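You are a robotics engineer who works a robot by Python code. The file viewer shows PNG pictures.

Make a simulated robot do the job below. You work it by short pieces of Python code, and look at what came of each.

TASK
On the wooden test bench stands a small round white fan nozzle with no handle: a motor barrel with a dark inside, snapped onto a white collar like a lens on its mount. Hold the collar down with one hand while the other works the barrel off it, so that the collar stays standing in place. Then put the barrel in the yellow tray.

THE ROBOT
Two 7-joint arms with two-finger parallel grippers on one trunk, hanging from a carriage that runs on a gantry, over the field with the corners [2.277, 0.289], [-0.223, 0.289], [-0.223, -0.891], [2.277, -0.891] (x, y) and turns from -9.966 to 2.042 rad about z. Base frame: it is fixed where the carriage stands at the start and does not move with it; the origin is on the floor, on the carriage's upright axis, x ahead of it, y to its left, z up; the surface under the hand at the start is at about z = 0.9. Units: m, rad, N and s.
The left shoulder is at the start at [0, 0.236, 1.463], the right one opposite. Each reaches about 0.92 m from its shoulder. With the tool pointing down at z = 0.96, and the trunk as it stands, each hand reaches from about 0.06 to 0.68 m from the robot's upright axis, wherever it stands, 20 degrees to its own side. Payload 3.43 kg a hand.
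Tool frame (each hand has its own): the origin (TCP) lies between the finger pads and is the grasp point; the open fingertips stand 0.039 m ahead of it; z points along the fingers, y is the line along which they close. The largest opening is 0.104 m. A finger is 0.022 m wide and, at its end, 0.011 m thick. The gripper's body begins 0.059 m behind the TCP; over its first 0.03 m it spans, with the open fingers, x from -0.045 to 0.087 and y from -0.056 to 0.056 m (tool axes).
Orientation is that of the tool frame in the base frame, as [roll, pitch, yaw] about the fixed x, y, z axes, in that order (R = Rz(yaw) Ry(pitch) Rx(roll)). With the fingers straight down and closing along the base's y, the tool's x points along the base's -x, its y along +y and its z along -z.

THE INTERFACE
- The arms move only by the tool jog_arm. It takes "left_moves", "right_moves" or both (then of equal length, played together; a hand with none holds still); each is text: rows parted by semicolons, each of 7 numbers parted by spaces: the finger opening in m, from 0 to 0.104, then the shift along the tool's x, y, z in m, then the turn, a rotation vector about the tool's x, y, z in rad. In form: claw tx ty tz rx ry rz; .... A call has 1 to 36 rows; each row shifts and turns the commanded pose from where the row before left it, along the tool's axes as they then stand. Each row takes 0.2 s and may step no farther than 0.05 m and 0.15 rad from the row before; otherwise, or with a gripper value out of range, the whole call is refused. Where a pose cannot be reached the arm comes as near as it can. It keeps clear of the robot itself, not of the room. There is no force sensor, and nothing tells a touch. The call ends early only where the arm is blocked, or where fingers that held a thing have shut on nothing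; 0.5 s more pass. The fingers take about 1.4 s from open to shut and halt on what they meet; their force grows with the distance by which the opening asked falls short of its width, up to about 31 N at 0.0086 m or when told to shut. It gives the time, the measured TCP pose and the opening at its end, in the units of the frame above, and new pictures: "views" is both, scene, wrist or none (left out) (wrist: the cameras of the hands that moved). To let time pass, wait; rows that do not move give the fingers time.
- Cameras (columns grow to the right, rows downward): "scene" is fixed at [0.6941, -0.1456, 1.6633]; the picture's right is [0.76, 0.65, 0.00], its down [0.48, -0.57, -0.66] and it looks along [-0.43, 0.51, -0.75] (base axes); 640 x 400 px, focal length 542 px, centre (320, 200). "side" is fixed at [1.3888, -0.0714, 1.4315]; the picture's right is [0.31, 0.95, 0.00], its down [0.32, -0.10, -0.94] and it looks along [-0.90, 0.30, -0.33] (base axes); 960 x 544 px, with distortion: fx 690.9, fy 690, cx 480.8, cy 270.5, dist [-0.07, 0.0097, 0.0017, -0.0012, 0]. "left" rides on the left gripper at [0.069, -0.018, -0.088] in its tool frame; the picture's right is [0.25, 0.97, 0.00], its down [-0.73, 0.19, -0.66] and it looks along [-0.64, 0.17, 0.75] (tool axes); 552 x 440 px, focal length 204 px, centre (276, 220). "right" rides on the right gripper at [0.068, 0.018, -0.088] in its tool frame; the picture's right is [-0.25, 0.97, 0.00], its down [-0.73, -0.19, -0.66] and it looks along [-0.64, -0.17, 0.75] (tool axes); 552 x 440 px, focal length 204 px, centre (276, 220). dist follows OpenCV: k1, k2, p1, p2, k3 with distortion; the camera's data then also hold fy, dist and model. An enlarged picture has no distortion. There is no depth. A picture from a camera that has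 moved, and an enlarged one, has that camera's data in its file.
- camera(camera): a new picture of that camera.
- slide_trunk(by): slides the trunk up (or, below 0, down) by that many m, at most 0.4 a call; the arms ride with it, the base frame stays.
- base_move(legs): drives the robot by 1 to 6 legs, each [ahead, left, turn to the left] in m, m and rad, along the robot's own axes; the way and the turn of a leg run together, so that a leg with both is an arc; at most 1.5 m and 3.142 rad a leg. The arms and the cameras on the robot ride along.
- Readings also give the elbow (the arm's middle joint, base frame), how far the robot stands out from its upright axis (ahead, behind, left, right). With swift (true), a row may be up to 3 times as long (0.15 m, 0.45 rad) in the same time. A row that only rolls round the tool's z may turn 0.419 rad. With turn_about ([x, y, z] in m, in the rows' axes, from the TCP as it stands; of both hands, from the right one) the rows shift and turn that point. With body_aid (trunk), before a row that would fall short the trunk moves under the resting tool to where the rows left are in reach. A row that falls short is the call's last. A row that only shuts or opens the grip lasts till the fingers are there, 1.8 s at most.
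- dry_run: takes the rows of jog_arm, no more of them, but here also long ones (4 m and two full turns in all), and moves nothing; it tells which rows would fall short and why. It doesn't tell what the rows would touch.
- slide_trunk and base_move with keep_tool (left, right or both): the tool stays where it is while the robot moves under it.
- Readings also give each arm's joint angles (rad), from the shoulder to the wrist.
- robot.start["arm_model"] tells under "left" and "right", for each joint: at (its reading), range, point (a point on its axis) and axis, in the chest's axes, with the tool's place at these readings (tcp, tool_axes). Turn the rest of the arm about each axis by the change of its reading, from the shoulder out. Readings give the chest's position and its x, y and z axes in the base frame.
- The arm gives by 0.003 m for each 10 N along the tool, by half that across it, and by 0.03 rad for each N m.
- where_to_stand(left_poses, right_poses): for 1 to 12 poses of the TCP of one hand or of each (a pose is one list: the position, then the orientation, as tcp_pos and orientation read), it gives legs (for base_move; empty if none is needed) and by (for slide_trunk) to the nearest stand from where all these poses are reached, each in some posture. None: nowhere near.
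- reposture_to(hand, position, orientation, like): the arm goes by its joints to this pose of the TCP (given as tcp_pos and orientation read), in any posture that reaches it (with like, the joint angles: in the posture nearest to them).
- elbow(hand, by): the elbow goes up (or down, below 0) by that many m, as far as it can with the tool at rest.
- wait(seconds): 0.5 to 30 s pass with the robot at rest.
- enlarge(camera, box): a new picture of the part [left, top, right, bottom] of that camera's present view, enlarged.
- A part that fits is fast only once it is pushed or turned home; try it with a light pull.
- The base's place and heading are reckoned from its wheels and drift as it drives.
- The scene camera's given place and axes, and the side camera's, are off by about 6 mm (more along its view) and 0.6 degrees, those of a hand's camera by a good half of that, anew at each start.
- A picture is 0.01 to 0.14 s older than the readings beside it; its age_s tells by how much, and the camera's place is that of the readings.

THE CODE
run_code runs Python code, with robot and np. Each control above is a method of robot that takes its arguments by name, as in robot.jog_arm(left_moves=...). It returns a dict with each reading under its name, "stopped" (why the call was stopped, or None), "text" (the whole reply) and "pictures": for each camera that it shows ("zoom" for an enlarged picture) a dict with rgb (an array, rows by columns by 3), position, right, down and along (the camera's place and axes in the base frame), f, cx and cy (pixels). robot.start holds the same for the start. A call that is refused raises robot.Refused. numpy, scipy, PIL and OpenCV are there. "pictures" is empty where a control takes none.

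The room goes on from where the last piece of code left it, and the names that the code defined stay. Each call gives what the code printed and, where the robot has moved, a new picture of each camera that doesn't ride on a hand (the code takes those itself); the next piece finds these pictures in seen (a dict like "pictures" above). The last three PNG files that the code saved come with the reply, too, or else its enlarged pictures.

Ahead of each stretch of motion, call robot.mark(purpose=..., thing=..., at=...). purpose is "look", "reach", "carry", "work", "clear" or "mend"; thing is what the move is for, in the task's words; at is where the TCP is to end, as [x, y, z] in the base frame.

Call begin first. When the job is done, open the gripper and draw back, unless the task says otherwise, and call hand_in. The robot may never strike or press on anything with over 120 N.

Request:
begin()

```text
The code runs in /workdir/runs/start0.
time_s: 0.0
left_tcp_pos: [0.3169, 0.4353, 1.2044]
left_orientation: [3.139, 0.004, 3.141]
left_width: 0.1042
left_joint angles: [0.564, -0.838, 1.66, 1.241, 1.847, 2.861, 1.283]
left_elbow: [0.0219, 0.2496, 1.2741]
right_tcp_pos: [0.3289, 0.0217, 1.1573]
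right_orientation: [-3.141, 0.001, 3.141]
right_width: 0.1042
right_joint angles: [-0.665, -0.459, 1.23, 1.29, 1.847, 2.861, 2.512]
right_elbow: [0.0525, -0.1926, 1.2252]
trunk travel left (down, up): [-0.476, 0.164]
robot x, y, heading: [-0.005, -0.0009, 0.002]
stands out: [0.391, 0.192, 0.502, 0.367]
chest position: [-0.0008, 0.0006, 1.4635]
chest axes: [[1.0, 0.0, 0.0], [0.0, 1.0, 0.0], [0.0, 0.0, 1.0]]
at 0 s; pictures: scene, side
```

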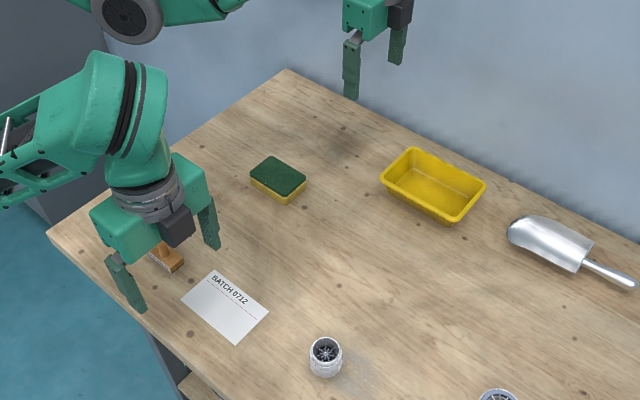

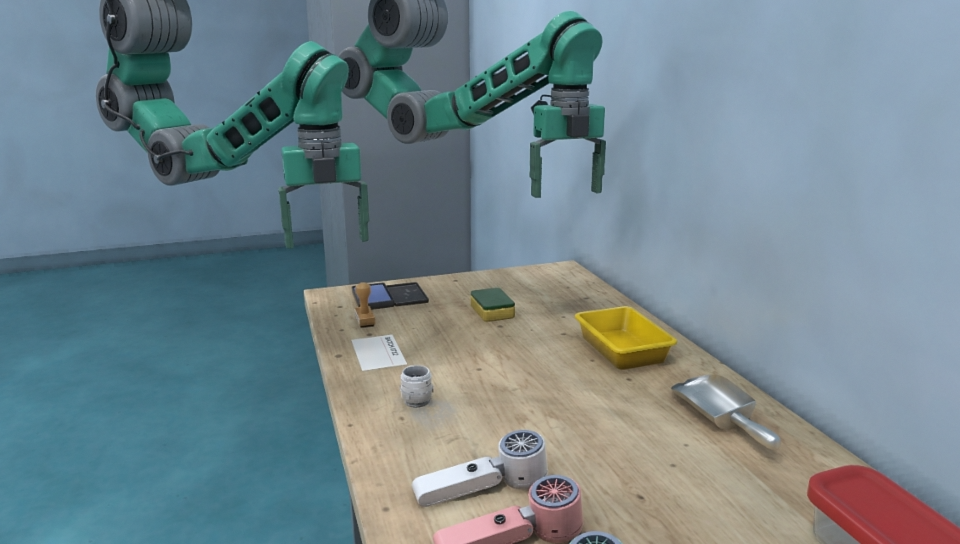

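```python
import numpy as np
from PIL import Image
print(robot.start.keys())
print(robot.start['arm_model'])
for k,v in robot.start['pictures'].items():
    print(k,{a:b for a,b in v.items() if a!='rgb'})
z1=robot.enlarge(camera='scene',box=[285,325,365,390])
z2=robot.enlarge(camera='side',box=[377,355,457,415])
for z in (z1,z2):
    print(z['text']); print({a:b for a,b in z['pictures']['zoom'].items() if a!='rgb'}, z['pictures']['zoom']['rgb'].shape)
```

```text
dict_keys(['stopped', 'text', 'time_s', 'left_tcp_pos', 'left_orientation', 'left_width', 'left_joint angles', 'left_elbow', 'right_tcp_pos', 'right_orientation', 'right_width', 'right_joint angles', 'right_elbow', 'trunk travel left (down, up)', 'robot x, y, heading', 'stands out', 'chest position', 'chest axes', 'pictures', 'arm_model'])
{'left': {'at': [0.56444, -0.83741, 1.65998, 1.24128, 1.84691, 2.8599, 1.28247], 'range': [[-1.8675, 1.8675], [-1.15192, 2.16421], [-0.45379, 1.65806], [0.03491, 2.56563], [-2.86234, 2.86234], [-2.86234, 2.86234], [-3.00197, 3.00197]], 'point': [[0.0, 0.2359, 0.1028], [0.0, 0.2359, 0.0], [-0.1015, 0.1717, -0.1082], [0.0202, 0.2487, -0.1907], [0.1249, 0.315, -0.1667], [0.3155, 0.4356, -0.0455], [0.3157, 0.4358, -0.1155]], 'axis': [[0.0, 0.0, 1.0], [0.5349, -0.8449, 0.0], [0.5349, -0.8449, 0.0], [0.5349, -0.8449, 0.0], [-0.7442, -0.4712, -0.4734], [-0.8318, -0.2471, 0.4971], [-0.0032, -0.002, 1.0]], 'slides': [False, False, False, False, False, False, False], 'tcp': [0.3162, 0.4361, -0.26], 'tool_axes': [[-1.0, 0.0001, -0.0031], [0.0001, 1.0, 0.002], [0.0032, 0.002, -1.0]]}, 'right': {'at': [-0.66462, -0.45902, 1.23028, 1.28927, 1.84708, 2.86007, 2.5117], 'range': [[-1.8675, 1.8675], [-1.15192, 2.16421], [-0.45379, 1.65806], [0.03491, 2.56563], [-2.86234, 2.86234], [-2.86234, 2.86234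], [-3.00197, 3.00197]], 'point': [[0.0, -0.2359, 0.1028], [0.0, -0.2359, 0.0], [-0.0564, -0.2801, -0.1449], [0.0535, -0.194, -0.2347], [0.1511, -0.1175, -0.2112], [0.329, 0.0219, -0.0907], [0.329, 0.0219, -0.1607]], 'axis': [[0.0, 0.0, -1.0], [0.6167, -0.7872, 0.0], [0.6167, -0.7872, 0.0], [0.6167, -0.7872, 0.0], [0.6947, 0.5442, 0.4703], [0.5102, 0.6998, -0.4999], [0.0001, 0.0003, -1.0]], 'slides': [False, False, False, False, False, False, False], 'tcp': [0.329, 0.0219, -0.3052], 'tool_axes': [[-1.0, 0.0001, -0.0001], [0.0001, 1.0, 0.0003], [0.0001, 0.0003, -1.0]]}}
scene {'position': array([ 0.6941, -0.1456,  1.6633]), 'right': array([0.7638, 0.6455, 0.    ]), 'down': array([ 0.4837, -0.5723, -0.6622]), 'along': array([-0.4274,  0.5057, -0.7494]), 'f': 541.7, 'cx': 320.0, 'cy': 200.0, 'age_s': 0.1}
right {'position': array([0.2626, 0.041 , 1.2463]), 'right': array([ 2.533e-01,  9.674e-01, -5.000e-04]), 'down': array([ 0.7292, -0.1907,  0.6572]), 'along': array([ 0.6356, -0.1668, -0.7538]), 'f': 204.3, 'cx': 276.0, 'cy': 220.0, 'age_s': 0.1}
left {'position': array([0.2469, 0.418 , 1.2914]), 'right': array([-0.2526,  0.9675,  0.0021]), 'down': array([0.7272, 0.1885, 0.6601]), 'along': array([ 0.6383,  0.1683, -0.7512]), 'f': 204.3, 'cx': 276.0, 'cy': 220.0, 'age_s': 0.088}
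side {'position': array([ 1.3888, -0.0714,  1.4315]), 'right': array([0.3135, 0.9496, 0.    ]), 'down': array([ 0.3163, -0.1044, -0.9429]), 'along': array([-0.8953,  0.2956, -0.3331]), 'f': 690.9, 'cx': 480.8, 'cy': 270.5, 'fy': 690.0, 'dist': array([-0.07  ,  0.0097,  0.0017, -0.0012,  0.    ]), 'model': 'radial', 'age_s': 0.085}
6.15 times; it has an f, cx and cy of its own
{'position': array([ 0.6941, -0.1456,  1.6633]), 'right': array([0.7638, 0.6455, 0.    ]), 'down': array([ 0.4837, -0.5723, -0.6622]), 'along': array([-0.4274,  0.5057, -0.7494]), 'f': 3333.3, 'cx': 289.2, 'cy': -769.2, 'age_s': 0.1} (400, 640, 3)
9.00 times; it has an f, cx and cy of its own
{'position': array([ 1.3888, -0.0714,  1.4315]), 'right': array([0.3135, 0.9496, 0.    ]), 'down': array([ 0.3163, -0.1044, -0.9429]), 'along': array([-0.8953,  0.2956, -0.3331]), 'f': 6215.0, 'cx': 1055.3, 'cy': -761.4, 'age_s': 0.085} (544, 960, 3)
at 0 s; pictures: 002_zoom.png, 003_zoom.png
```

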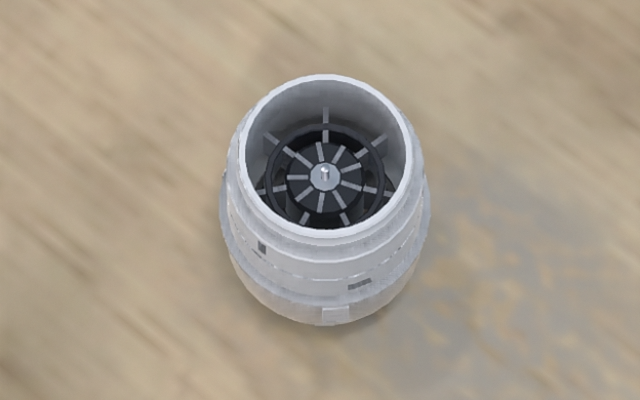

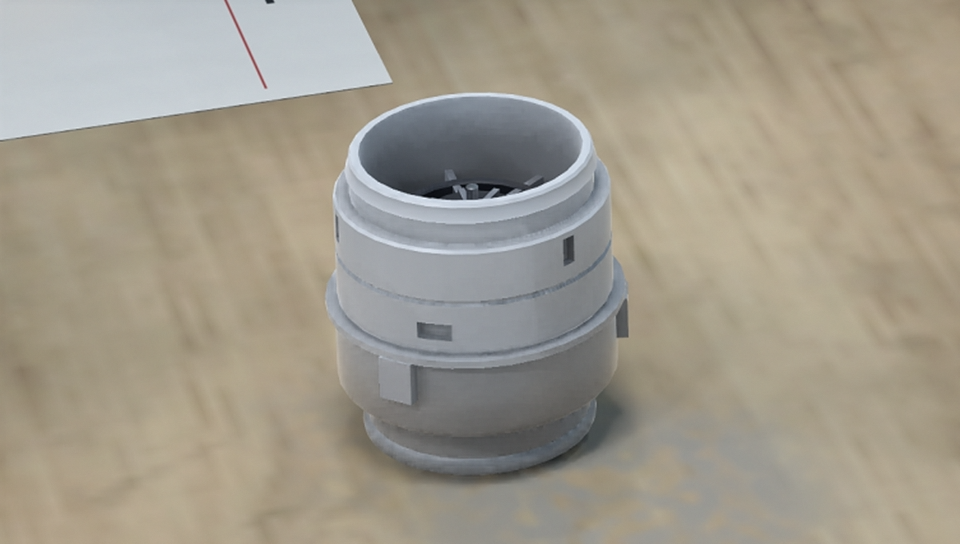

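```python
import cv2
from scipy.spatial.transform import Rotation as Rot
def ray(p,u,v):
    if 'dist' in p:
        K=np.array([[p['f'],0,p['cx']],[0,p['fy'],p['cy']],[0,0,1]])
        x,y=cv2.undistortPoints(np.array([[[u,v]]],float),K,np.array(p['dist']))[0,0]
    else:
        x=(u-p['cx'])/p['f']; y=(v-p['cy'])/p['f']
    d=p['along']+x*p['right']+y*p['down']
    return np.array(p['position']),d/np.linalg.norm(d)
def tri(*rs):
    A=np.zeros((3,3));b=np.zeros(3)
    for o,d in rs:
        M=np.eye(3)-np.outer(d,d);A+=M;b+=M@o
    x=np.linalg.solve(A,b)
    return x,[np.linalg.norm(np.cross(x-o,d)) for o,d in rs]
def onz(p,u,v,z):
    o,d=ray(p,u,v);return o+d*(z-o[2])/d[2]
def proj(p,X):
    X=np.atleast_2d(X)-p['position']
    c=np.stack([X@p['right'],X@p['down'],X@p['along']],1)
    if 'dist' in p:
        K=np.array([[p['f'],0,p['cx']],[0,p['fy'],p['cy']],[0,0,1]])
        return cv2.projectPoints(c,np.zeros(3),np.zeros(3),K,np.array(p['dist']))[0][:,0]
    return np.stack([p['cx']+p['f']*c[:,0]/c[:,2],p['cy']+p['f']*c[:,1]/c[:,2]],1)
Z1=z1['pictures']['zoom'];Z2=z2['pictures']['zoom']
print(tri(ray(Z1,325,157),ray(Z2,470,150)))
print('pin',tri(ray(Z1,325,171),ray(Z2,472,186)))
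S=robot.start['pictures']
for a,b in [((286,68),(575,261)),((47,232),(304,290)),((269,312),(406,364)),((236,345),(361,370)),((214,269),(393,335)),((181,298),(352,339))]:
    print(tri(ray(S['scene'],*a),ray(S['side'],*b)))
Image.fromarray(np.hstack([S['left']['rgb'],S['right']['rgb']])).save('w.png')
print(proj(S['right'],[0.53,0.05,0.93]),proj(S['left'],[0.53,0.05,0.93]))
```

```text
(array([0.47360939, 0.12780488, 0.94053823]), [np.float64(0.00038158482906620173), np.float64(0.00038158482906617083)])
pin (array([0.47379012, 0.12778342, 0.93381064]), [np.float64(0.000266062440774375), np.float64(0.00026606244077437546)])
(array([-0.10498327,  0.67081204,  0.87225634]), [np.float64(0.002144416706398382), np.float64(0.002144416706398418)])
(array([-0.08048687,  0.00098489,  0.88443249]), [np.float64(0.0017697009531598546), np.float64(0.0017697009531597852)])
(array([0.34530749, 0.13922613, 0.8889473 ]), [np.float64(0.0004856480364786033), np.float64(0.00048564803647863753)])
(array([0.34744395, 0.06308944, 0.89131569]), [np.float64(0.0015369727309375348), np.float64(0.0015369727309376077)])
(array([0.21214594, 0.14207446, 0.88375188]), [np.float64(0.0010403943823926321), np.float64(0.001040394382392655)])
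(array([0.21669558, 0.06536734, 0.88902857]), [np.float64(0.00026101237040843), np.float64(0.0002610123704084044)])
[[314.45999461 212.66894288]] [[ 51.77634257 166.57192765]]
at 0 s; pictures: w.png
```

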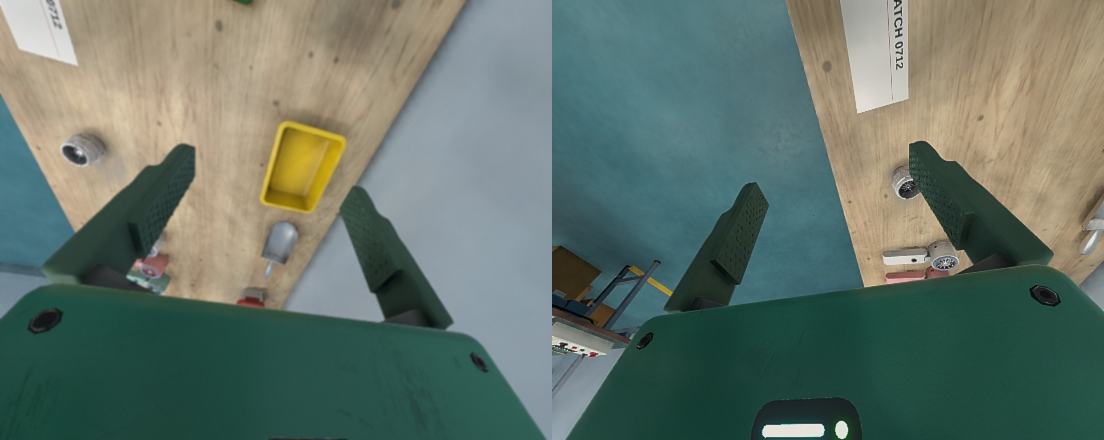

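```python
z3=robot.enlarge(camera='left',box=[42,118,122,182]);Z3=z3['pictures']['zoom']
z4=robot.enlarge(camera='right',box=[315,150,395,214]);Z4=z4['pictures']['zoom']
for Z in (Z3,Z4): print({a:b for a,b in Z.items() if a!='rgb'},Z['rgb'].shape, proj(Z,[0.4736,0.1278,0.9405]))
```

```text
{'position': array([0.2469, 0.418 , 1.2914]), 'right': array([-0.2526,  0.9675,  0.0021]), 'down': array([0.7272, 0.1885, 0.6601]), 'along': array([ 0.6383,  0.1683, -0.7512]), 'f': 1404.3, 'cx': 1609.7, 'cy': 701.2, 'age_s': 0.088} (440, 552, 3) [[286.22297493 226.62967293]]
{'position': array([0.2626, 0.041 , 1.2463]), 'right': array([ 2.533e-01,  9.674e-01, -5.000e-04]), 'down': array([ 0.7292, -0.1907,  0.6572]), 'along': array([ 0.6356, -0.1668, -0.7538]), 'f': 1404.3, 'cx': -267.1, 'cy': 481.2, 'age_s': 0.1} (440, 552, 3) [[284.63901167 225.87064175]]
at 0 s; pictures: 004_zoom.png, 005_zoom.png
```

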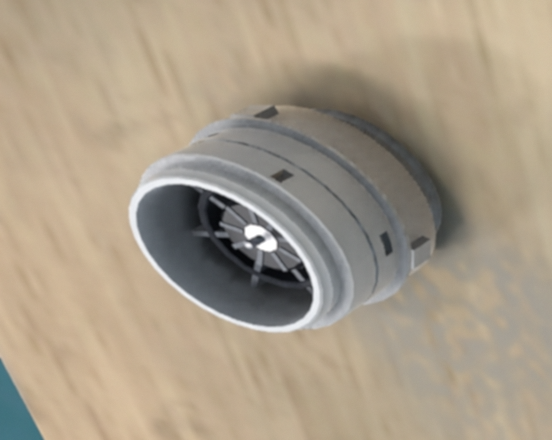

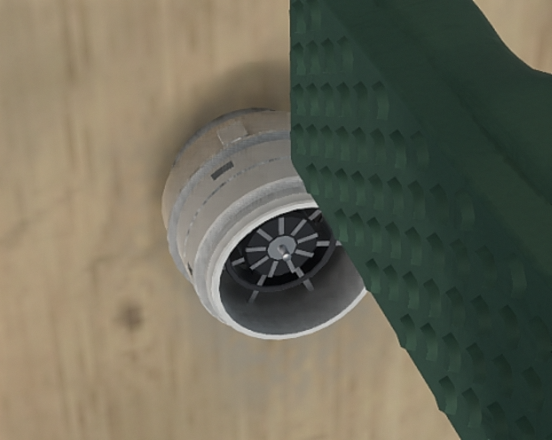

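```python
print(tri(ray(Z3,225,253),ray(Z4,292,270)))
print(tri(ray(Z3,225,253),ray(Z4,292,270),ray(Z1,325,157),ray(Z2,470,150)))
def up(p,name,s=2):
    im=Image.fromarray(p['rgb']);im.resize((im.width*s,im.height*s),Image.LANCZOS).save(name)
up(S['left'],'l.png',3);up(S['right'],'r.png',3);up(S['scene'],'s.png',3)
```

```text
(array([0.47446906, 0.12464771, 0.95734313]), [np.float64(0.0003990344997383376), np.float64(0.00039903449973829777)])
(array([0.47890802, 0.12426041, 0.94949354]), [np.float64(0.004958070039620728), np.float64(0.0028117767440748597), np.float64(0.0025021587286411895), np.float64(0.005686721558962603)])
at 0 s; pictures: l.png, r.png, s.png
```

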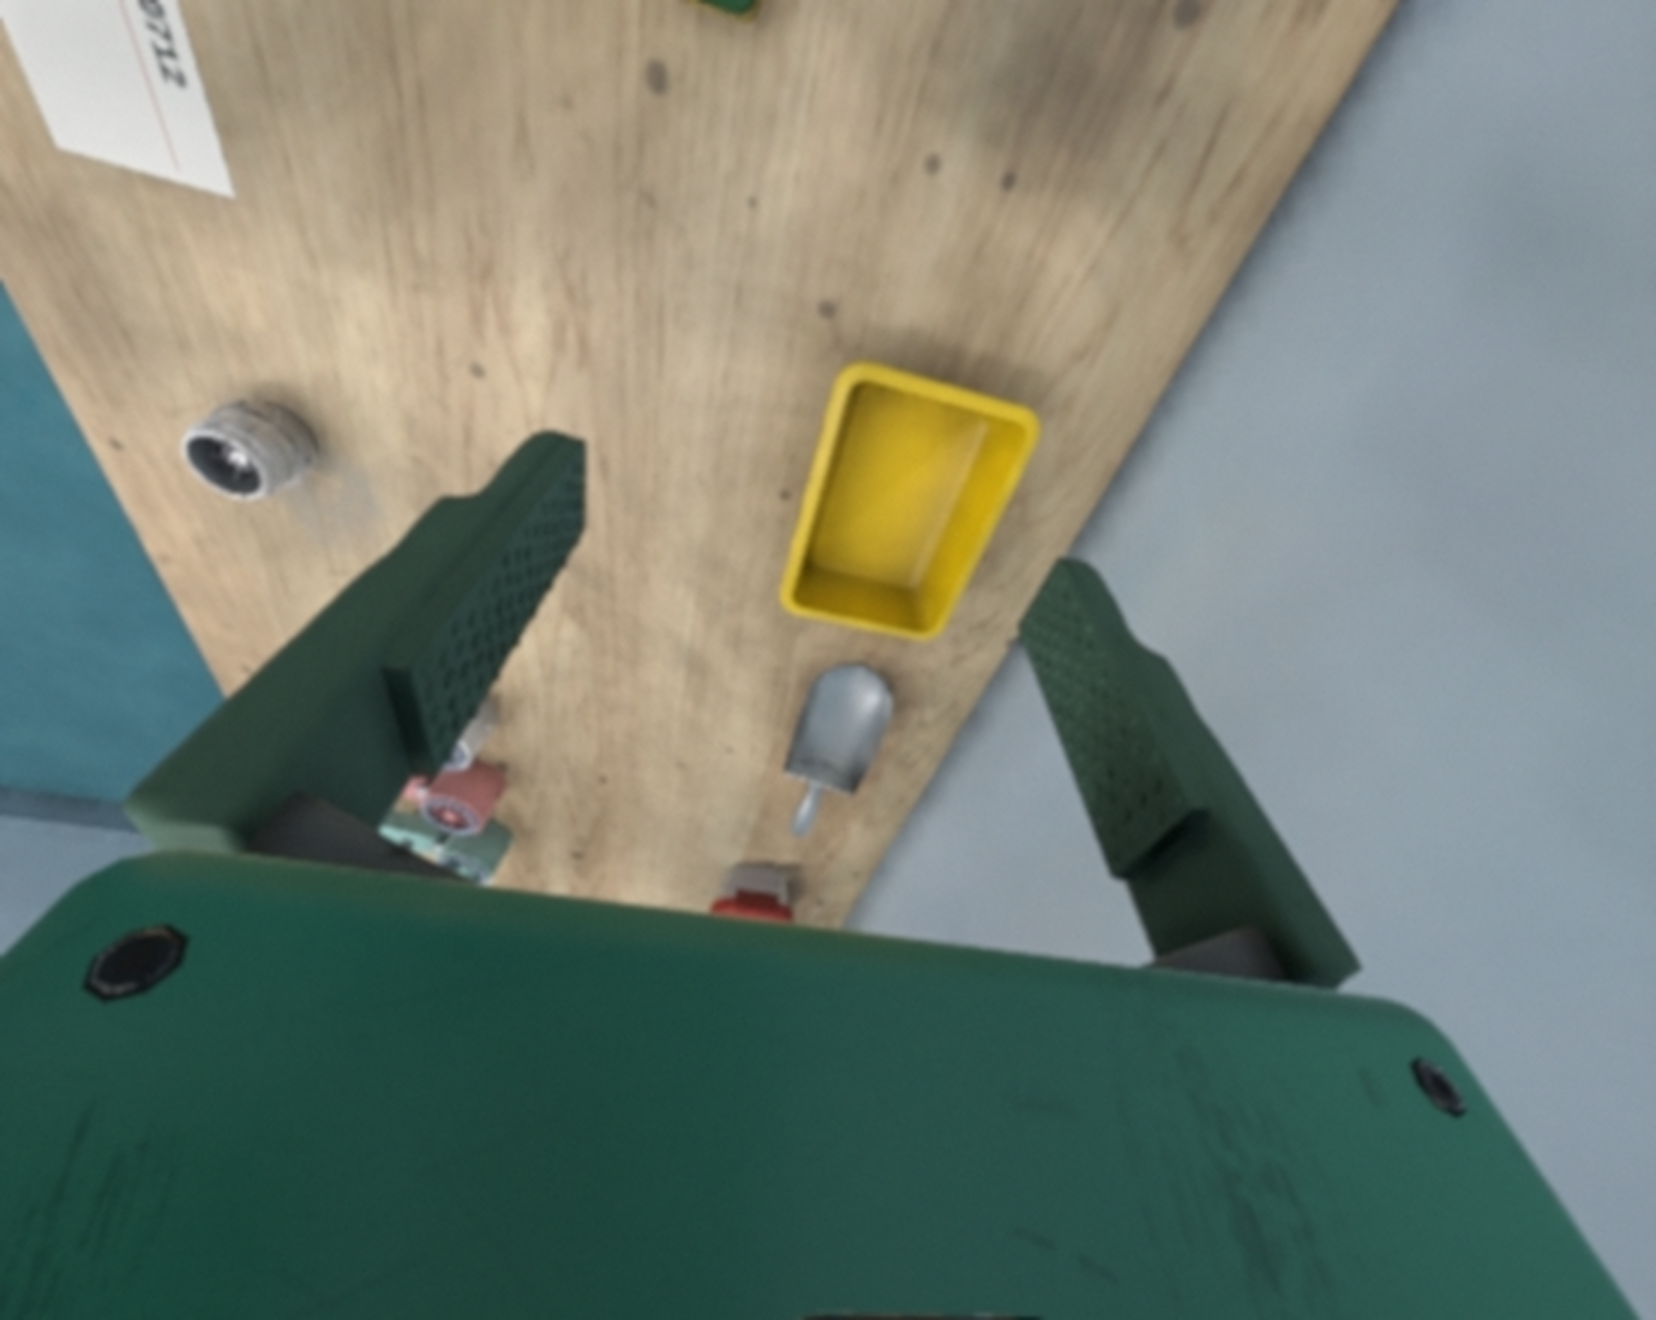

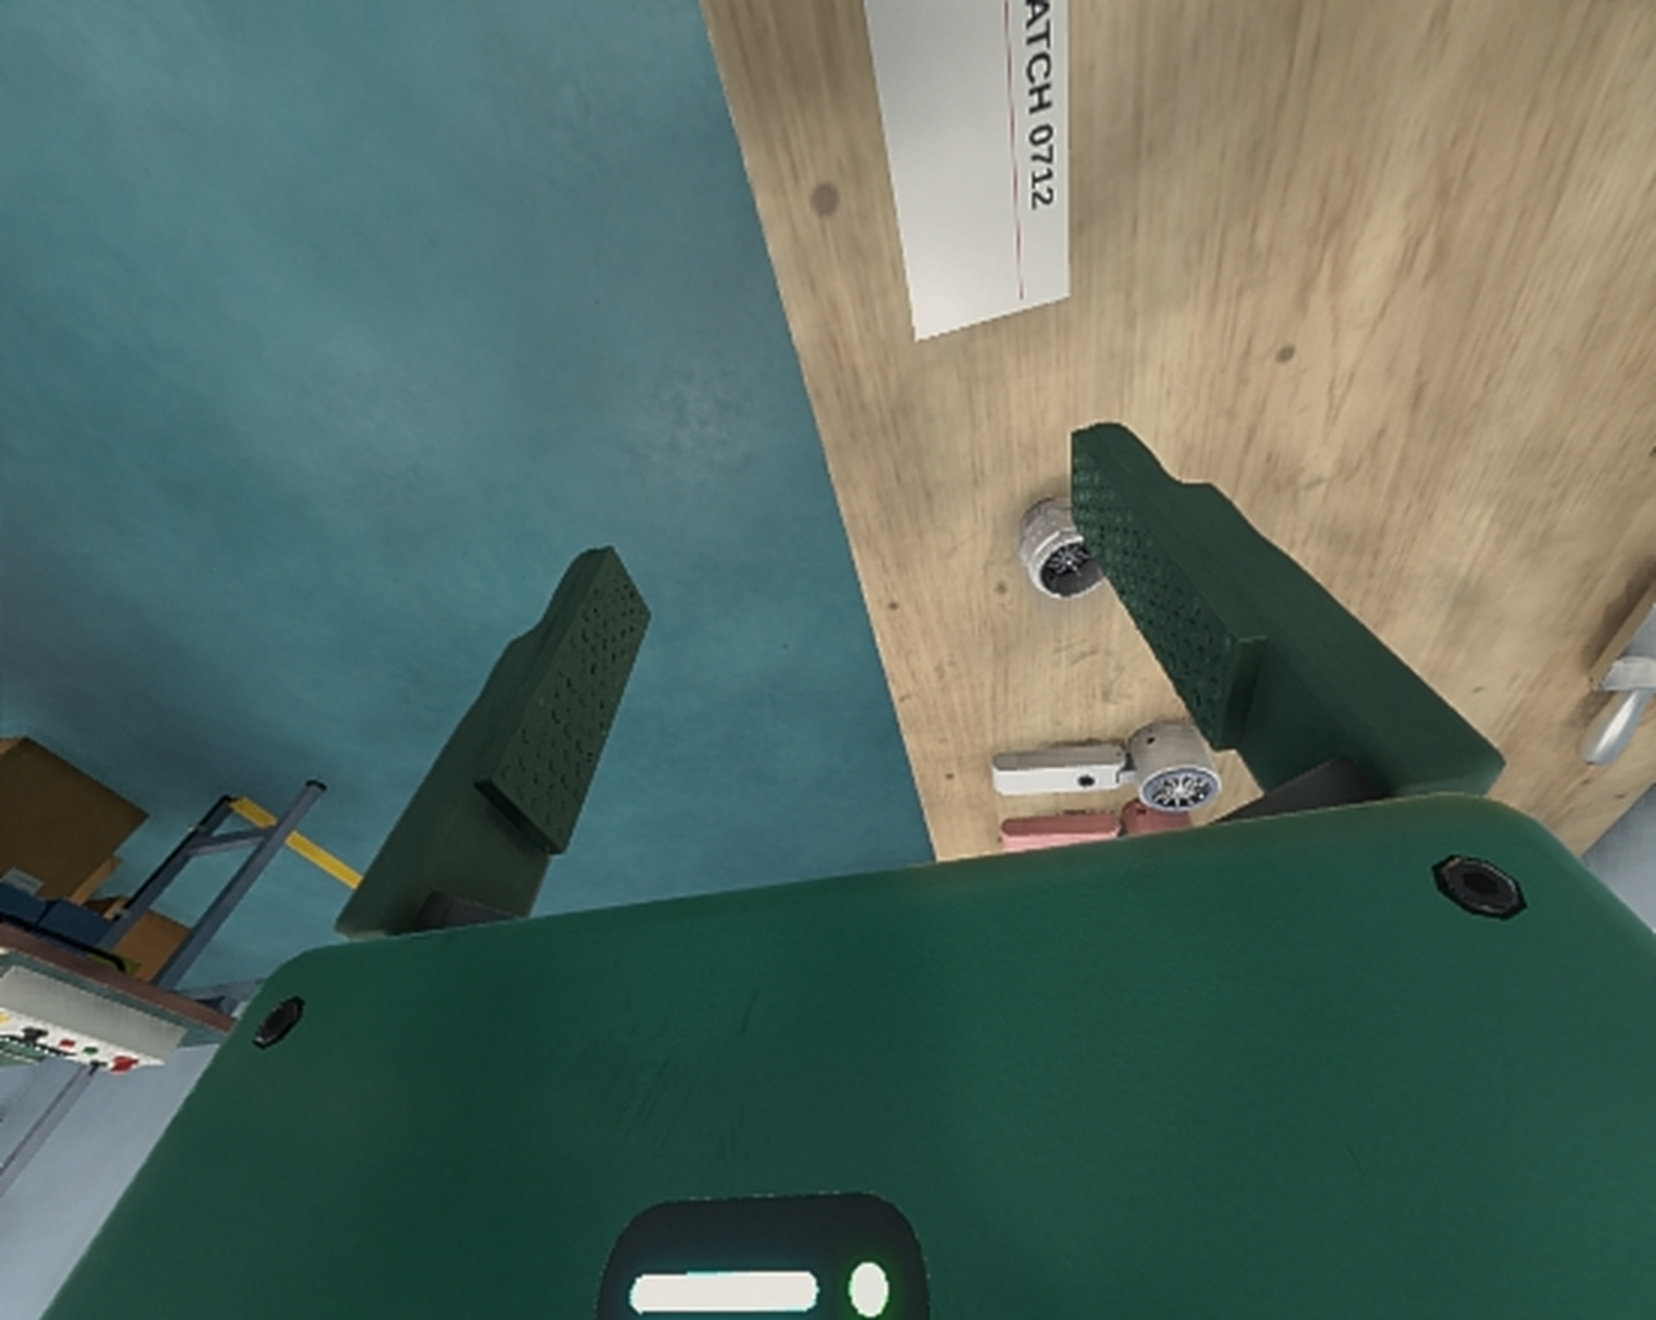

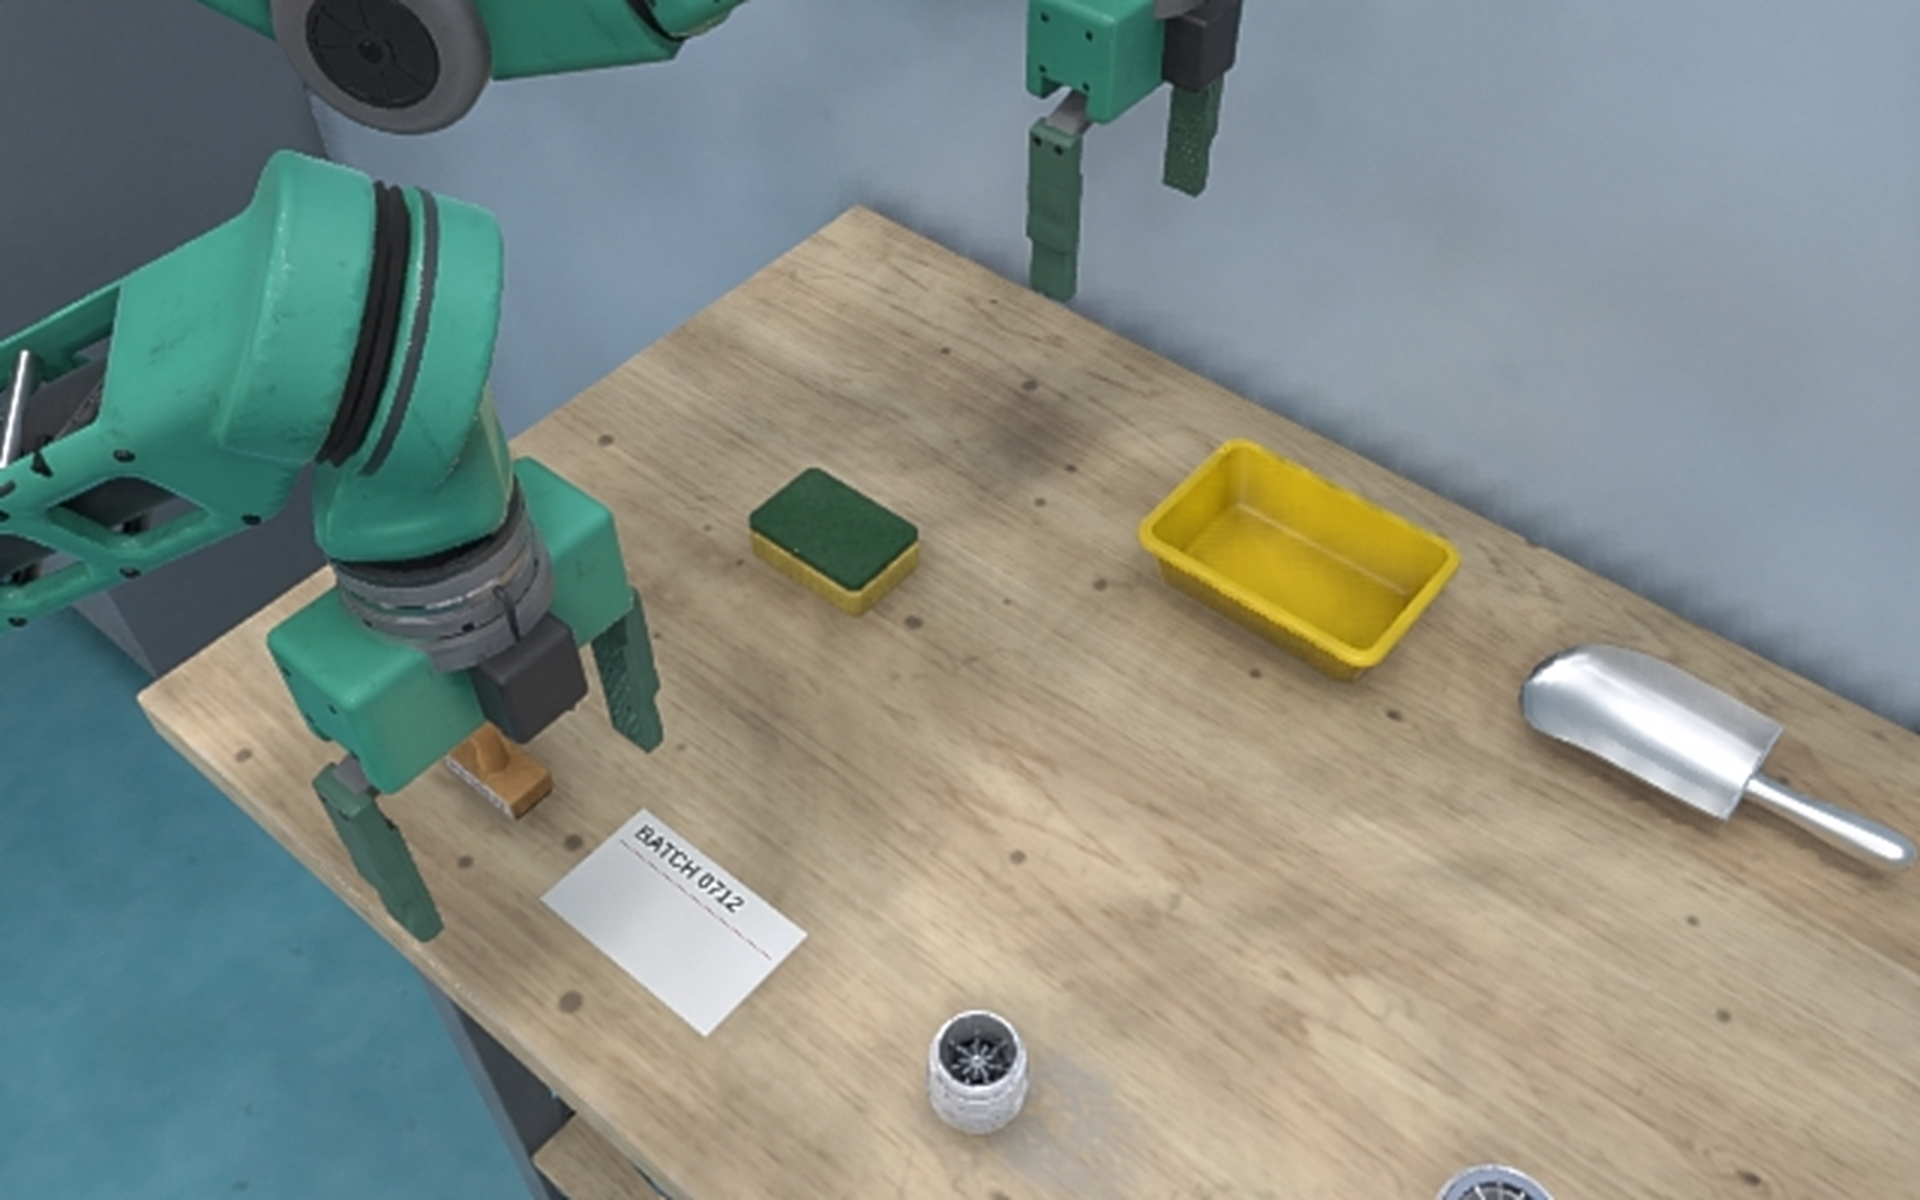

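```python
Z5=robot.enlarge(camera='side',box=[240,150,420,255])['pictures']['zoom']
Z6=robot.enlarge(camera='side',box=[480,100,660,205])['pictures']['zoom']
Z7=robot.enlarge(camera='side',box=[290,270,530,405])['pictures']['zoom']
```

```text
at 0 s; pictures: 006_zoom.png, 007_zoom.png, 008_zoom.png
```

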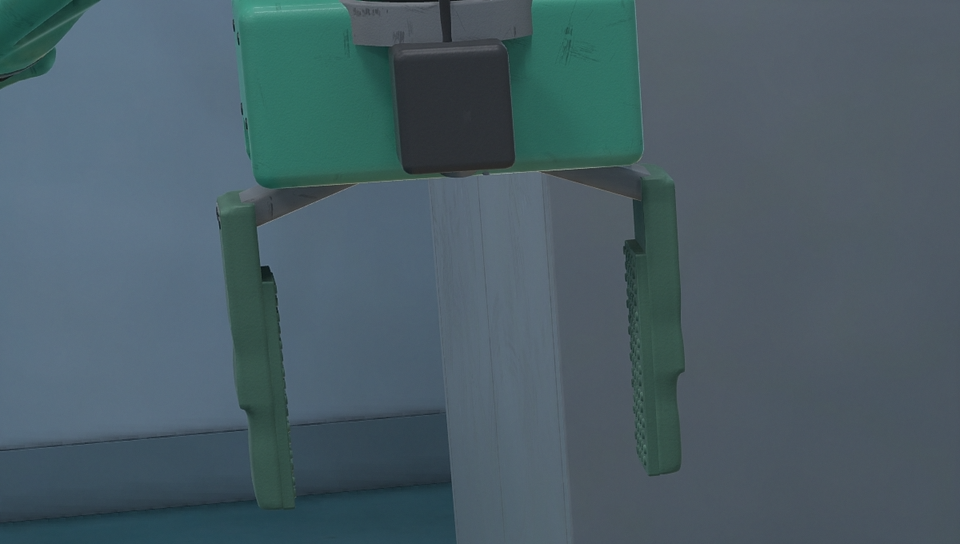

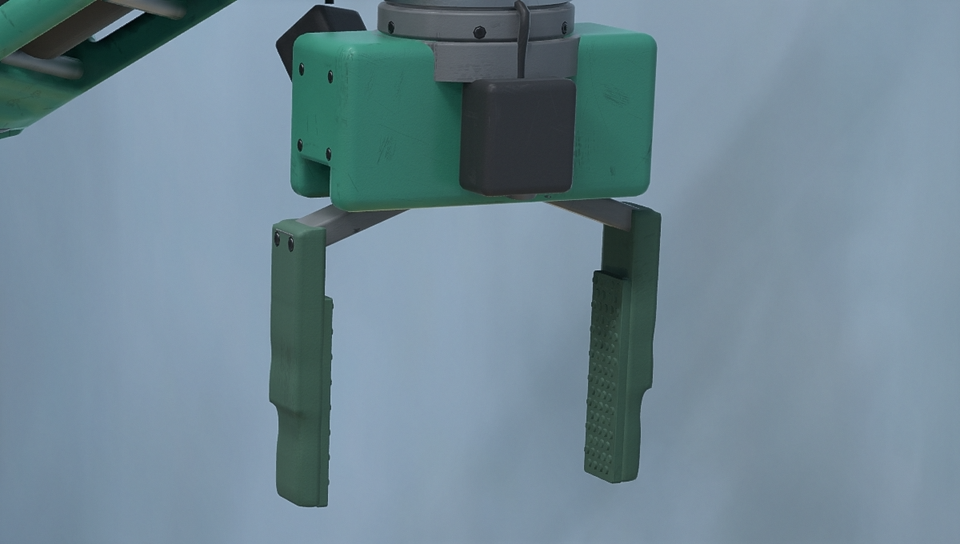

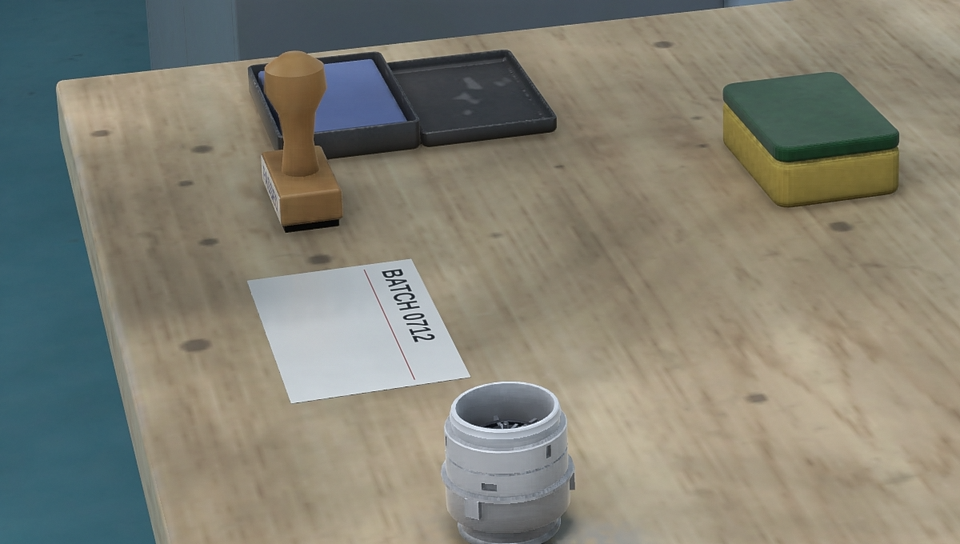

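```python
from scipy.optimize import least_squares
def Rof(o): return Rot.from_euler('xyz',o).as_matrix()
st=robot.start
def corr(p,c):
    # c: 6 params in camera axes (shift, rotvec)
    B=np.stack([p['right'],p['down'],p['along']],1)
    B2=B@Rot.from_rotvec(c[3:]).as_matrix()
    q=dict(p);q['position']=p['position']+B@c[:3];q['right'],q['down'],q['along']=B2.T
    return q
obs=[]
def add(cam,p,d,s=1,sig=0.5):
    for k,(u,v) in d.items(): obs.append((cam,p,k,np.array([u,v])/s,sig))
add('scene',S['scene'],dict(A=(807,935),B=(706,1036),C=(643,808),D=(541,898),K1=(570,1001),K2=(1018,857),K3=(913,622),K4=(1100,584),K5=(1040,502),K6=(1071,468),K7=(1030,385),K8=(1255,673),K9=(573,843),K10=(465,861),K11=(244,755),K12=(605,440)),3)
add('left',S['left'],dict(A=(234,197),B=(57,147),K2=(477,371),K3=(656,77),K4=(827,309),K5=(932,163),K6=(1009,180),K7=(1186,10),K8=(785,494)),3)
add('right',S['right'],dict(A=(1069,295),B=(917,341),K1=(824,200),K2=(1286,353)),3)
add('side',Z7,dict(A=(470,376),B=(291,403),C=(411,259),D=(247,281),K1=(195,345),K2=(756,398),K3=(840,227),K9=(319,259),K10=(208,242),K11=(99,133),K12=(663,44)),1,1.5)
add('scene',Z1,dict(top=(325,157)),1,2);add('side',Z2,dict(top=(470,150)),1,2.5);add('left',Z3,dict(top=(225,253)),1,3);add('right',Z4,dict(top=(292,270)),1,3)
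fixed={}
for h in ('left','right'):
    R=Rof(st[h+'_orientation']);t=np.array(st[h+'_tcp_pos'])
    for sx,nx in ((-1,'m'),(1,'p')):
        for sy,ny in ((-1,'m'),(1,'p')):
            fixed[h[0]+nx+ny]=t+R@np.array([sx*0.010,sy*0.052,0.039])
add('side',Z5,dict(rmm=(294,507),rmp=(648,475)),1,4)
add('side',Z6,dict(lmm=(327,506),lmp=(614,483)),1,4)
add('scene',S['scene'],dict(rmp=(648,752),lmp=(1195,196),lpp=(1164,181)),3,1)
add('right',S['right'],dict(rpm=(610,546),rmm=(651,612),rpp=(1072,432),rmp=(1072,520)),3,1.5)
add('left',S['left'],dict(lpm=(585,441),lmm=(585,522),lpp=(1062,558),lmp=(1020,628)),3,1.5)
cams=['scene','side','left','right']
free3=['top']
def solve(verbose=True):
    names=sorted({o[2] for o in obs if o[2] not in fixed})
    x0=[np.zeros(24),[0.9]]
    for n in names:
        rs=[ray(o[1],*o[3]) for o in obs if o[2]==n]
        x0.append(tri(*rs)[0] if len(rs)>1 else rs[0][0]+rs[0][1]*(0.9-rs[0][0][2])/rs[0][1][2])
    x0=np.concatenate(x0)
    def res(x):
        C={c:x[6*i:6*i+6] for i,c in enumerate(cams)}
        P={n:x[25+3*i:28+3*i] for i,n in enumerate(names)};P.update(fixed)
        r=[]
        for cam,p,k,uv,sig in obs: r+=list((proj(corr(p,C[cam]),P[k])[0]-uv)/sig)
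        for n in names:
            if n not in free3: r.append((P[n][2]-x[24])/0.0003)
        for c in cams:
            s=1 if c in('scene','side') else 0.55
            r+=list(C[c][:3]/(np.array([.004,.004,.007])*s))+list(C[c][3:]/(0.007*s))
        return np.array(r)
    sol=least_squares(res,x0,x_scale=0.01)
    x=sol.x
    C={c:x[6*i:6*i+6] for i,c in enumerate(cams)}
    P={n:x[25+3*i:28+3*i] for i,n in enumerate(names)}
    sd=np.sqrt(np.diag(np.linalg.inv(sol.jac.T@sol.jac)))
    if verbose:
        print('cost',sol.cost,len(obs),'table',x[24],sd[24])
        for c in cams: print(c,C[c].round(4))
        for n in free3: i=names.index(n);print(n,P[n].round(4),sd[25+3*i:28+3*i].round(4))
        r=sol.fun[:2*len(obs)].reshape(-1,2)
        for o,e in zip(obs,r):
            if np.abs(e).max()>1.8: print(o[0],o[2],e.round(1))
    return C,P,x[24]
C,P,zt=solve()
```

```text
cost 16.694270431588297 59 table 0.9005880978977123 0.0009080178266757832
scene [-0.0037  0.0001 -0.0029 -0.0014  0.0074  0.0077]
side [-0.0025 -0.0001  0.0028  0.006  -0.0012 -0.0008]
left [-0.001  -0.002   0.0051  0.0038  0.0021 -0.0043]
right [-0.0039 -0.0024  0.0001 -0.0016 -0.0005  0.0028]
top [0.4779 0.1232 0.9504] [0.0008 0.0006 0.0009]
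at 0 s; pictures: none, as the robot has not moved
```

```python
top=P['top']
Z2c=corr(Z2,C['side']);Z1c=corr(Z1,C['scene']);Z3c=corr(Z3,C['left']);Z4c=corr(Z4,C['right'])
th=np.linspace(0,2*np.pi,721)
def circ(r,z,c=None):
    c=top if c is None else c
    return np.stack([c[0]+r*np.cos(th),c[1]+r*np.sin(th),z+0*th],1)
def fitc(w,vb):
    def f(x):
        uv=proj(Z2c,circ(*x));return [np.ptp(uv[:,0])-w,uv[:,1].max()-vb]
    return least_squares(f,[0.02,0.93]).x
for n,w,vb in [('rim',593-347,209),('shoulder',611-333,254),('seam',613-335,304),('barrel bottom',614-336,352),('flange top',628-325,362),('flange bot',628-325,368),('collar low',618-338,425),('foot top',597-363,462),('foot',597-363,474)]:
    r,z=fitc(w,vb);print(n,round(2*r,4),round(z,4),round(z-zt,4))
def oncyl(p,u,v,r):
    o,d=ray(p,u,v);a=d[:2]@d[:2];b=2*d[:2]@(o[:2]-top[:2]);c=((o[:2]-top[:2])**2).sum()-r*r
    t=(-b-np.sqrt(max(b*b-4*a*c,0)))/2/a;X=o+t*d
    return round(np.degrees(np.arctan2(*(X[:2]-top[:2])[::-1])),1),round(X[2]-zt,4)
print('lug',oncyl(Z2c,380,360,.0255),oncyl(Z2c,411,365,.0255),oncyl(Z2c,411,404,.0255),oncyl(Z2c,627,300,.0255))
print('lug scene',oncyl(Z1c,335,309,.0255),'left',oncyl(Z3c,422,255,.0255),oncyl(Z3c,258,113,.0255),'right',oncyl(Z4c,230,138,.0255),oncyl(Z4c,190,270,.0255))
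sc=corr(S['scene'],C['scene']);sd_=corr(S['side'],C['side']);lc=corr(S['left'],C['left'])
for a,b,c in [((1136,535),(574,314),(845,360)),((1238,434),(630,306),(1044,412)),((1465,555),(678,341),(935,641)),((1370,672),(618,354),(778,610))]:
    print(tri(ray(sc,a[0]/3,a[1]/3),ray(sd_,*b),ray(lc,c[0]/3,c[1]/3)))
print('floor',tri(ray(sc,1240/3,505/3),ray(lc,985/3,425/3)),tri(ray(sc,1405/3,595/3),ray(lc,915/3,587/3)))
print('stamp',onz(sd_,367,325,zt),'fan',onz(sd_,420,505,zt),onz(sd_,520,485,zt),'edge',onz(sd_,304,290,zt),onz(sd_,360,540,zt),onz(sd_,575,261,zt),onz(sd_,800,420,zt))
```

```text
rim 0.0406 0.9506 0.05
shoulder 0.046 0.9439 0.0433
seam 0.0461 0.9348 0.0342
barrel bottom 0.0462 0.926 0.0254
flange top 0.0504 0.9253 0.0247
flange bot 0.0504 0.9242 0.0236
collar low 0.0468 0.9126 0.012
foot top 0.0392 0.9035 0.0029
foot 0.0392 0.9012 0.0007
lug (np.float64(-49.9), np.float64(0.023)) (np.float64(-36.6), np.float64(0.0235)) (np.float64(-37.2), np.float64(0.0163)) (np.float64(76.2), np.float64(0.0211))
lug scene (np.float64(-44.6), np.float64(0.0239)) left (np.float64(72.9), np.float64(0.0189)) (np.float64(-174.7), np.float64(0.0226)) right (np.float64(-163.3), np.float64(0.0223)) (np.float64(-105.5), np.float64(0.0495))
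(array([0.33606497, 0.4504226 , 0.94404709]), [np.float64(0.0008765077499667914), np.float64(0.0006523988423898685), np.float64(0.0008943653422569688)])
(array([0.33451043, 0.56549242, 0.94409656]), [np.float64(0.001275001694176672), np.float64(0.0019682719491713736), np.float64(0.0030833734652653093)])
(array([0.49978958, 0.56388331, 0.94507568]), [np.float64(0.001134717083961651), np.float64(0.0009528192633463833), np.float64(0.0005874829224629301)])
(array([0.50265866, 0.44939751, 0.94181106]), [np.float64(0.0008536591778058523), np.float64(0.000506631858199609), np.float64(0.0006511252535662921)])
floor (array([0.35695057, 0.54535058, 0.90953479]), [np.float64(0.0008522386341847745), np.float64(0.0008522386341847223)]) (array([0.47940034, 0.5447269 , 0.90997501]), [np.float64(0.00132181294408515), np.float64(0.0013218129440850403)])
stamp [0.16728316 0.09876903 0.9005881 ] fan [0.71864629 0.07054415 0.9005881 ] [0.7196023  0.19734892 0.9005881 ] edge [-6.42298633e-02 -8.45177397e-04  9.00588098e-01] [ 0.75745226 -0.00699028  0.9005881 ] [-0.06330622  0.64578745  0.9005881 ] [0.71042818 0.64000839 0.9005881 ]
at 0 s; pictures: none, as the robot has not moved
```

```python
def Rtool(az,pitch):
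    az,pitch=np.radians([az,pitch])
    z=np.array([np.cos(az)*np.cos(pitch),np.sin(az)*np.cos(pitch),-np.sin(pitch)])
    x=np.array([np.cos(az)*np.sin(pitch),np.sin(az)*np.sin(pitch),np.cos(pitch)])  # camera on the upper side
    return np.stack([x,np.cross(z,x),z],1)
FL=np.diag([-1,-1,1.])
def boxes(w,h):
    I=np.eye(3);B=[]
    def bb(n,lo,hi): lo=np.array(lo);hi=np.array(hi);B.append((n,(lo+hi)/2,I,abs(hi-lo)/2))
    for s in(-1,1):
        bb('tip',[-.011,s*w/2,.009],[.011,s*(w/2+.011),.039]);bb('fin',[-.011,s*w/2,-.055],[.011,s*(w/2+.015),.009])
    bb('body',[-.026,-.056,-.113],[.026,.056,-.059]);bb('box',[-.045,-.018,-.1],[-.026,.018,-.061])
    bb('wrist',[-.05,-.05,-.27],[.05,.05,-.14])
    s=-1 if h=='left' else 1
    Rc=np.array([[-.25*s,.97,0],[-.73,-.19*s,-.66],[-.64,-.17*s,.75]]).T
    B.append(('cam',np.array([.069,.018*s,-.088])-Rc[:,2]*.013,Rc,np.array([.018,.018,.014])))
    return B
g=np.linspace(-1,1,9);G=np.array([[a,b,c] for a in g for b in g for c in g if max(abs(a),abs(b),abs(c))==1])
def world(B,t,R): return [(n,t+R@c,R@r,e) for n,c,r,e in B]
def dist(A,B):
    out={}
    for n,c,r,e in A:
        for m,c2,r2,e2 in B:
            if np.linalg.norm(c-c2)>np.linalg.norm(e)+np.linalg.norm(e2)+.05: continue
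            d=9
            for (ca,ra,ea,cb,rb,eb) in((c,r,e,c2,r2,e2),(c2,r2,e2,c,r,e)):
                q=np.abs(((G*ea)@ra.T+ca-cb)@rb)-eb
                d=min(d,(np.linalg.norm(np.maximum(q,0),axis=1)+np.minimum(q.max(1),0)).min())
            k='f' if n in('tip','fin') and m in('tip','fin') else 'b'
            if d<out.get(k,(9,))[0]: out[k]=(round(d,4),n,m)
    return out
ax=np.array([top[0],top[1],zt])
Rr=Rtool(76,23); tr=ax+[0,0,.002]-Rr@np.array([-.011,0,.039])
A=world(boxes(.049,'right'),tr,Rr)
print(tr,[(n,round(((G*e)@r.T+c)[:,2].min()-zt,4)) for n,c,r,e in A])
for pitch,flip in((90,1),(70,1),(60,1),(60,0),(45,0)):
    print('pitch',pitch,'flip',flip)
    for az in range(-120,31,15):
        Rl=Rtool(az,pitch)@(FL if flip else np.eye(3))
        tl=ax+[0,0,.034]-Rl@np.array([0,0,.039])
        d=dist(A,world(boxes(.046,'left'),tl,Rl));print('  ',az,{k:(float(v[0]),)+v[1:] for k,v in d.items()})
```

```text
[0.47024841 0.09249598 0.92795217] [('tip', np.float64(0.002)), ('fin', np.float64(0.0137)), ('tip', np.float64(0.002)), ('fin', np.float64(0.0137)), ('body', np.float64(0.0265)), ('box', np.float64(0.0098)), ('wrist', np.float64(0.036)), ('cam', np.float64(0.1128))]
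pitch 90 flip 1
   -120 {'f': (-0.0003, 'fin', 'tip'), 'b': (0.0192, 'cam', 'box')}
   -105 {'f': (0.0029, 'tip', 'tip'), 'b': (0.0223, 'cam', 'box')}
   -90 {'f': (0.0001, 'tip', 'tip'), 'b': (0.0213, 'cam', 'box')}
   -75 {'f': (-0.0012, 'fin', 'tip'), 'b': (0.0194, 'cam', 'box')}
   -60 {'f': (-0.001, 'fin', 'tip'), 'b': (0.0239, 'cam', 'box')}
   -45 {'f': (-0.0017, 'fin', 'tip'), 'b': (0.012, 'cam', 'body')}
   -30 {'f': (0.0046, 'fin', 'tip'), 'b': (0.007, 'cam', 'body')}
   -15 {'f': (0.0129, 'fin', 'tip'), 'b': (0.0113, 'cam', 'body')}
   0 {'f': (0.0056, 'fin', 'tip'), 'b': (0.0103, 'cam', 'body')}
   15 {'f': (-0.0016, 'fin', 'tip'), 'b': (0.0058, 'cam', 'body')}
   30 {'f': (-0.0011, 'fin', 'tip'), 'b': (0.0106, 'cam', 'body')}
pitch 70 flip 1
   -120 {'f': (0.0034, 'fin', 'tip'), 'b': (0.0562, 'cam', 'box')}
   -105 {'f': (0.0066, 'tip', 'tip'), 'b': (0.0597, 'cam', 'box')}
   -90 {'f': (0.0038, 'fin', 'tip'), 'b': (0.0587, 'cam', 'box')}
   -75 {'f': (0.0009, 'fin', 'tip'), 'b': (0.0544, 'cam', 'box')}
   -60 {'f': (-0.0023, 'tip', 'tip'), 'b': (0.05, 'body', 'fin')}
   -45 {'f': (-0.0019, 'fin', 'tip'), 'b': (0.044, 'body', 'fin')}
   -30 {'f': (0.0027, 'fin', 'tip'), 'b': (0.0323, 'cam', 'body')}
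   -15 {'f': (0.0093, 'fin', 'tip'), 'b': (0.0181, 'cam', 'body')}
   0 {'f': (0.0062, 'fin', 'tip'), 'b': (0.0103, 'cam', 'body')}
   15 {'f': (0.001, 'fin', 'tip'), 'b': (0.0048, 'cam', 'body')}
   30 {'f': (-0.0005, 'fin', 'tip'), 'b': (-0.0049, 'cam', 'body')}
pitch 60 flip 1
   -120 {'f': (0.0023, 'tip', 'tip'), 'b': (0.0663, 'body', 'tip')}
   -105 {'f': (0.0059, 'tip', 'tip'), 'b': (0.074, 'body', 'tip')}
   -90 {'f': (0.0028, 'tip', 'tip'), 'b': (0.0673, 'body', 'tip')}
   -75 {'f': (-0.0008, 'tip', 'tip'), 'b': (0.0605, 'body', 'tip')}
   -60 {'f': (-0.0042, 'tip', 'tip'), 'b': (0.054, 'body', 'fin')}
   -45 {'f': (-0.0028, 'fin', 'tip'), 'b': (0.0468, 'body', 'fin')}
   -30 {'f': (0.0006, 'fin', 'tip'), 'b': (0.0417, 'body', 'fin')}
   -15 {'f': (0.0065, 'fin', 'tip'), 'b': (0.0337, 'cam', 'body')}
   0 {'f': (0.0071, 'fin', 'tip'), 'b': (0.0177, 'cam', 'body')}
   15 {'f': (0.0019, 'fin', 'tip'), 'b': (0.0048, 'cam', 'body')}
   30 {'f': (-0.0002, 'fin', 'tip'), 'b': (-0.0049, 'cam', 'body')}
pitch 60 flip 0
   -120 {'f': (0.0023, 'tip', 'tip'), 'b': (0.0613, 'cam', 'cam')}
   -105 {'f': (0.0059, 'tip', 'tip'), 'b': (0.0628, 'cam', 'cam')}
   -90 {'f': (0.0028, 'tip', 'tip'), 'b': (0.0673, 'body', 'tip')}
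   -75 {'f': (-0.0008, 'tip', 'tip'), 'b': (0.0605, 'body', 'tip')}
   -60 {'f': (-0.0042, 'tip', 'tip'), 'b': (0.054, 'body', 'fin')}
   -45 {'f': (-0.0028, 'fin', 'tip'), 'b': (0.0468, 'body', 'fin')}
   -30 {'f': (0.0006, 'fin', 'tip'), 'b': (0.0417, 'body', 'fin')}
   -15 {'f': (0.0065, 'fin', 'tip'), 'b': (0.0337, 'cam', 'body')}
   0 {'f': (0.0071, 'fin', 'tip'), 'b': (0.0177, 'cam', 'body')}
   15 {'f': (0.0019, 'fin', 'tip'), 'b': (0.0048, 'cam', 'body')}
   30 {'f': (-0.0002, 'fin', 'tip'), 'b': (-0.0049, 'cam', 'body')}
pitch 45 flip 0
   -120 {'f': (-0.0004, 'tip', 'tip'), 'b': (0.0669, 'body', 'tip')}
   -105 {'f': (0.0031, 'tip', 'tip'), 'b': (0.0748, 'body', 'tip')}
   -90 {'f': (0.0, 'tip', 'tip'), 'b': (0.0679, 'body', 'tip')}
   -75 {'f': (-0.0032, 'tip', 'tip'), 'b': (0.061, 'body', 'tip')}
   -60 {'f': (-0.0044, 'tip', 'tip'), 'b': (0.0556, 'body', 'tip')}
   -45 {'f': (-0.0031, 'tip', 'tip'), 'b': (0.0514, 'body', 'fin')}
   -30 {'f': (-0.0017, 'fin', 'tip'), 'b': (0.0444, 'body', 'fin')}
   -15 {'f': (0.0015, 'fin', 'tip'), 'b': (0.0371, 'body', 'body')}
   0 {'f': (0.0061, 'fin', 'fin'), 'b': (0.0182, 'body', 'body')}
   15 {'f': (0.0037, 'fin', 'tip'), 'b': (0.0036, 'body', 'body')}
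   30 {'f': (0.0002, 'fin', 'tip'), 'b': (-0.0002, 'body', 'body')}
at 0 s; pictures: none, as the robot has not moved
```

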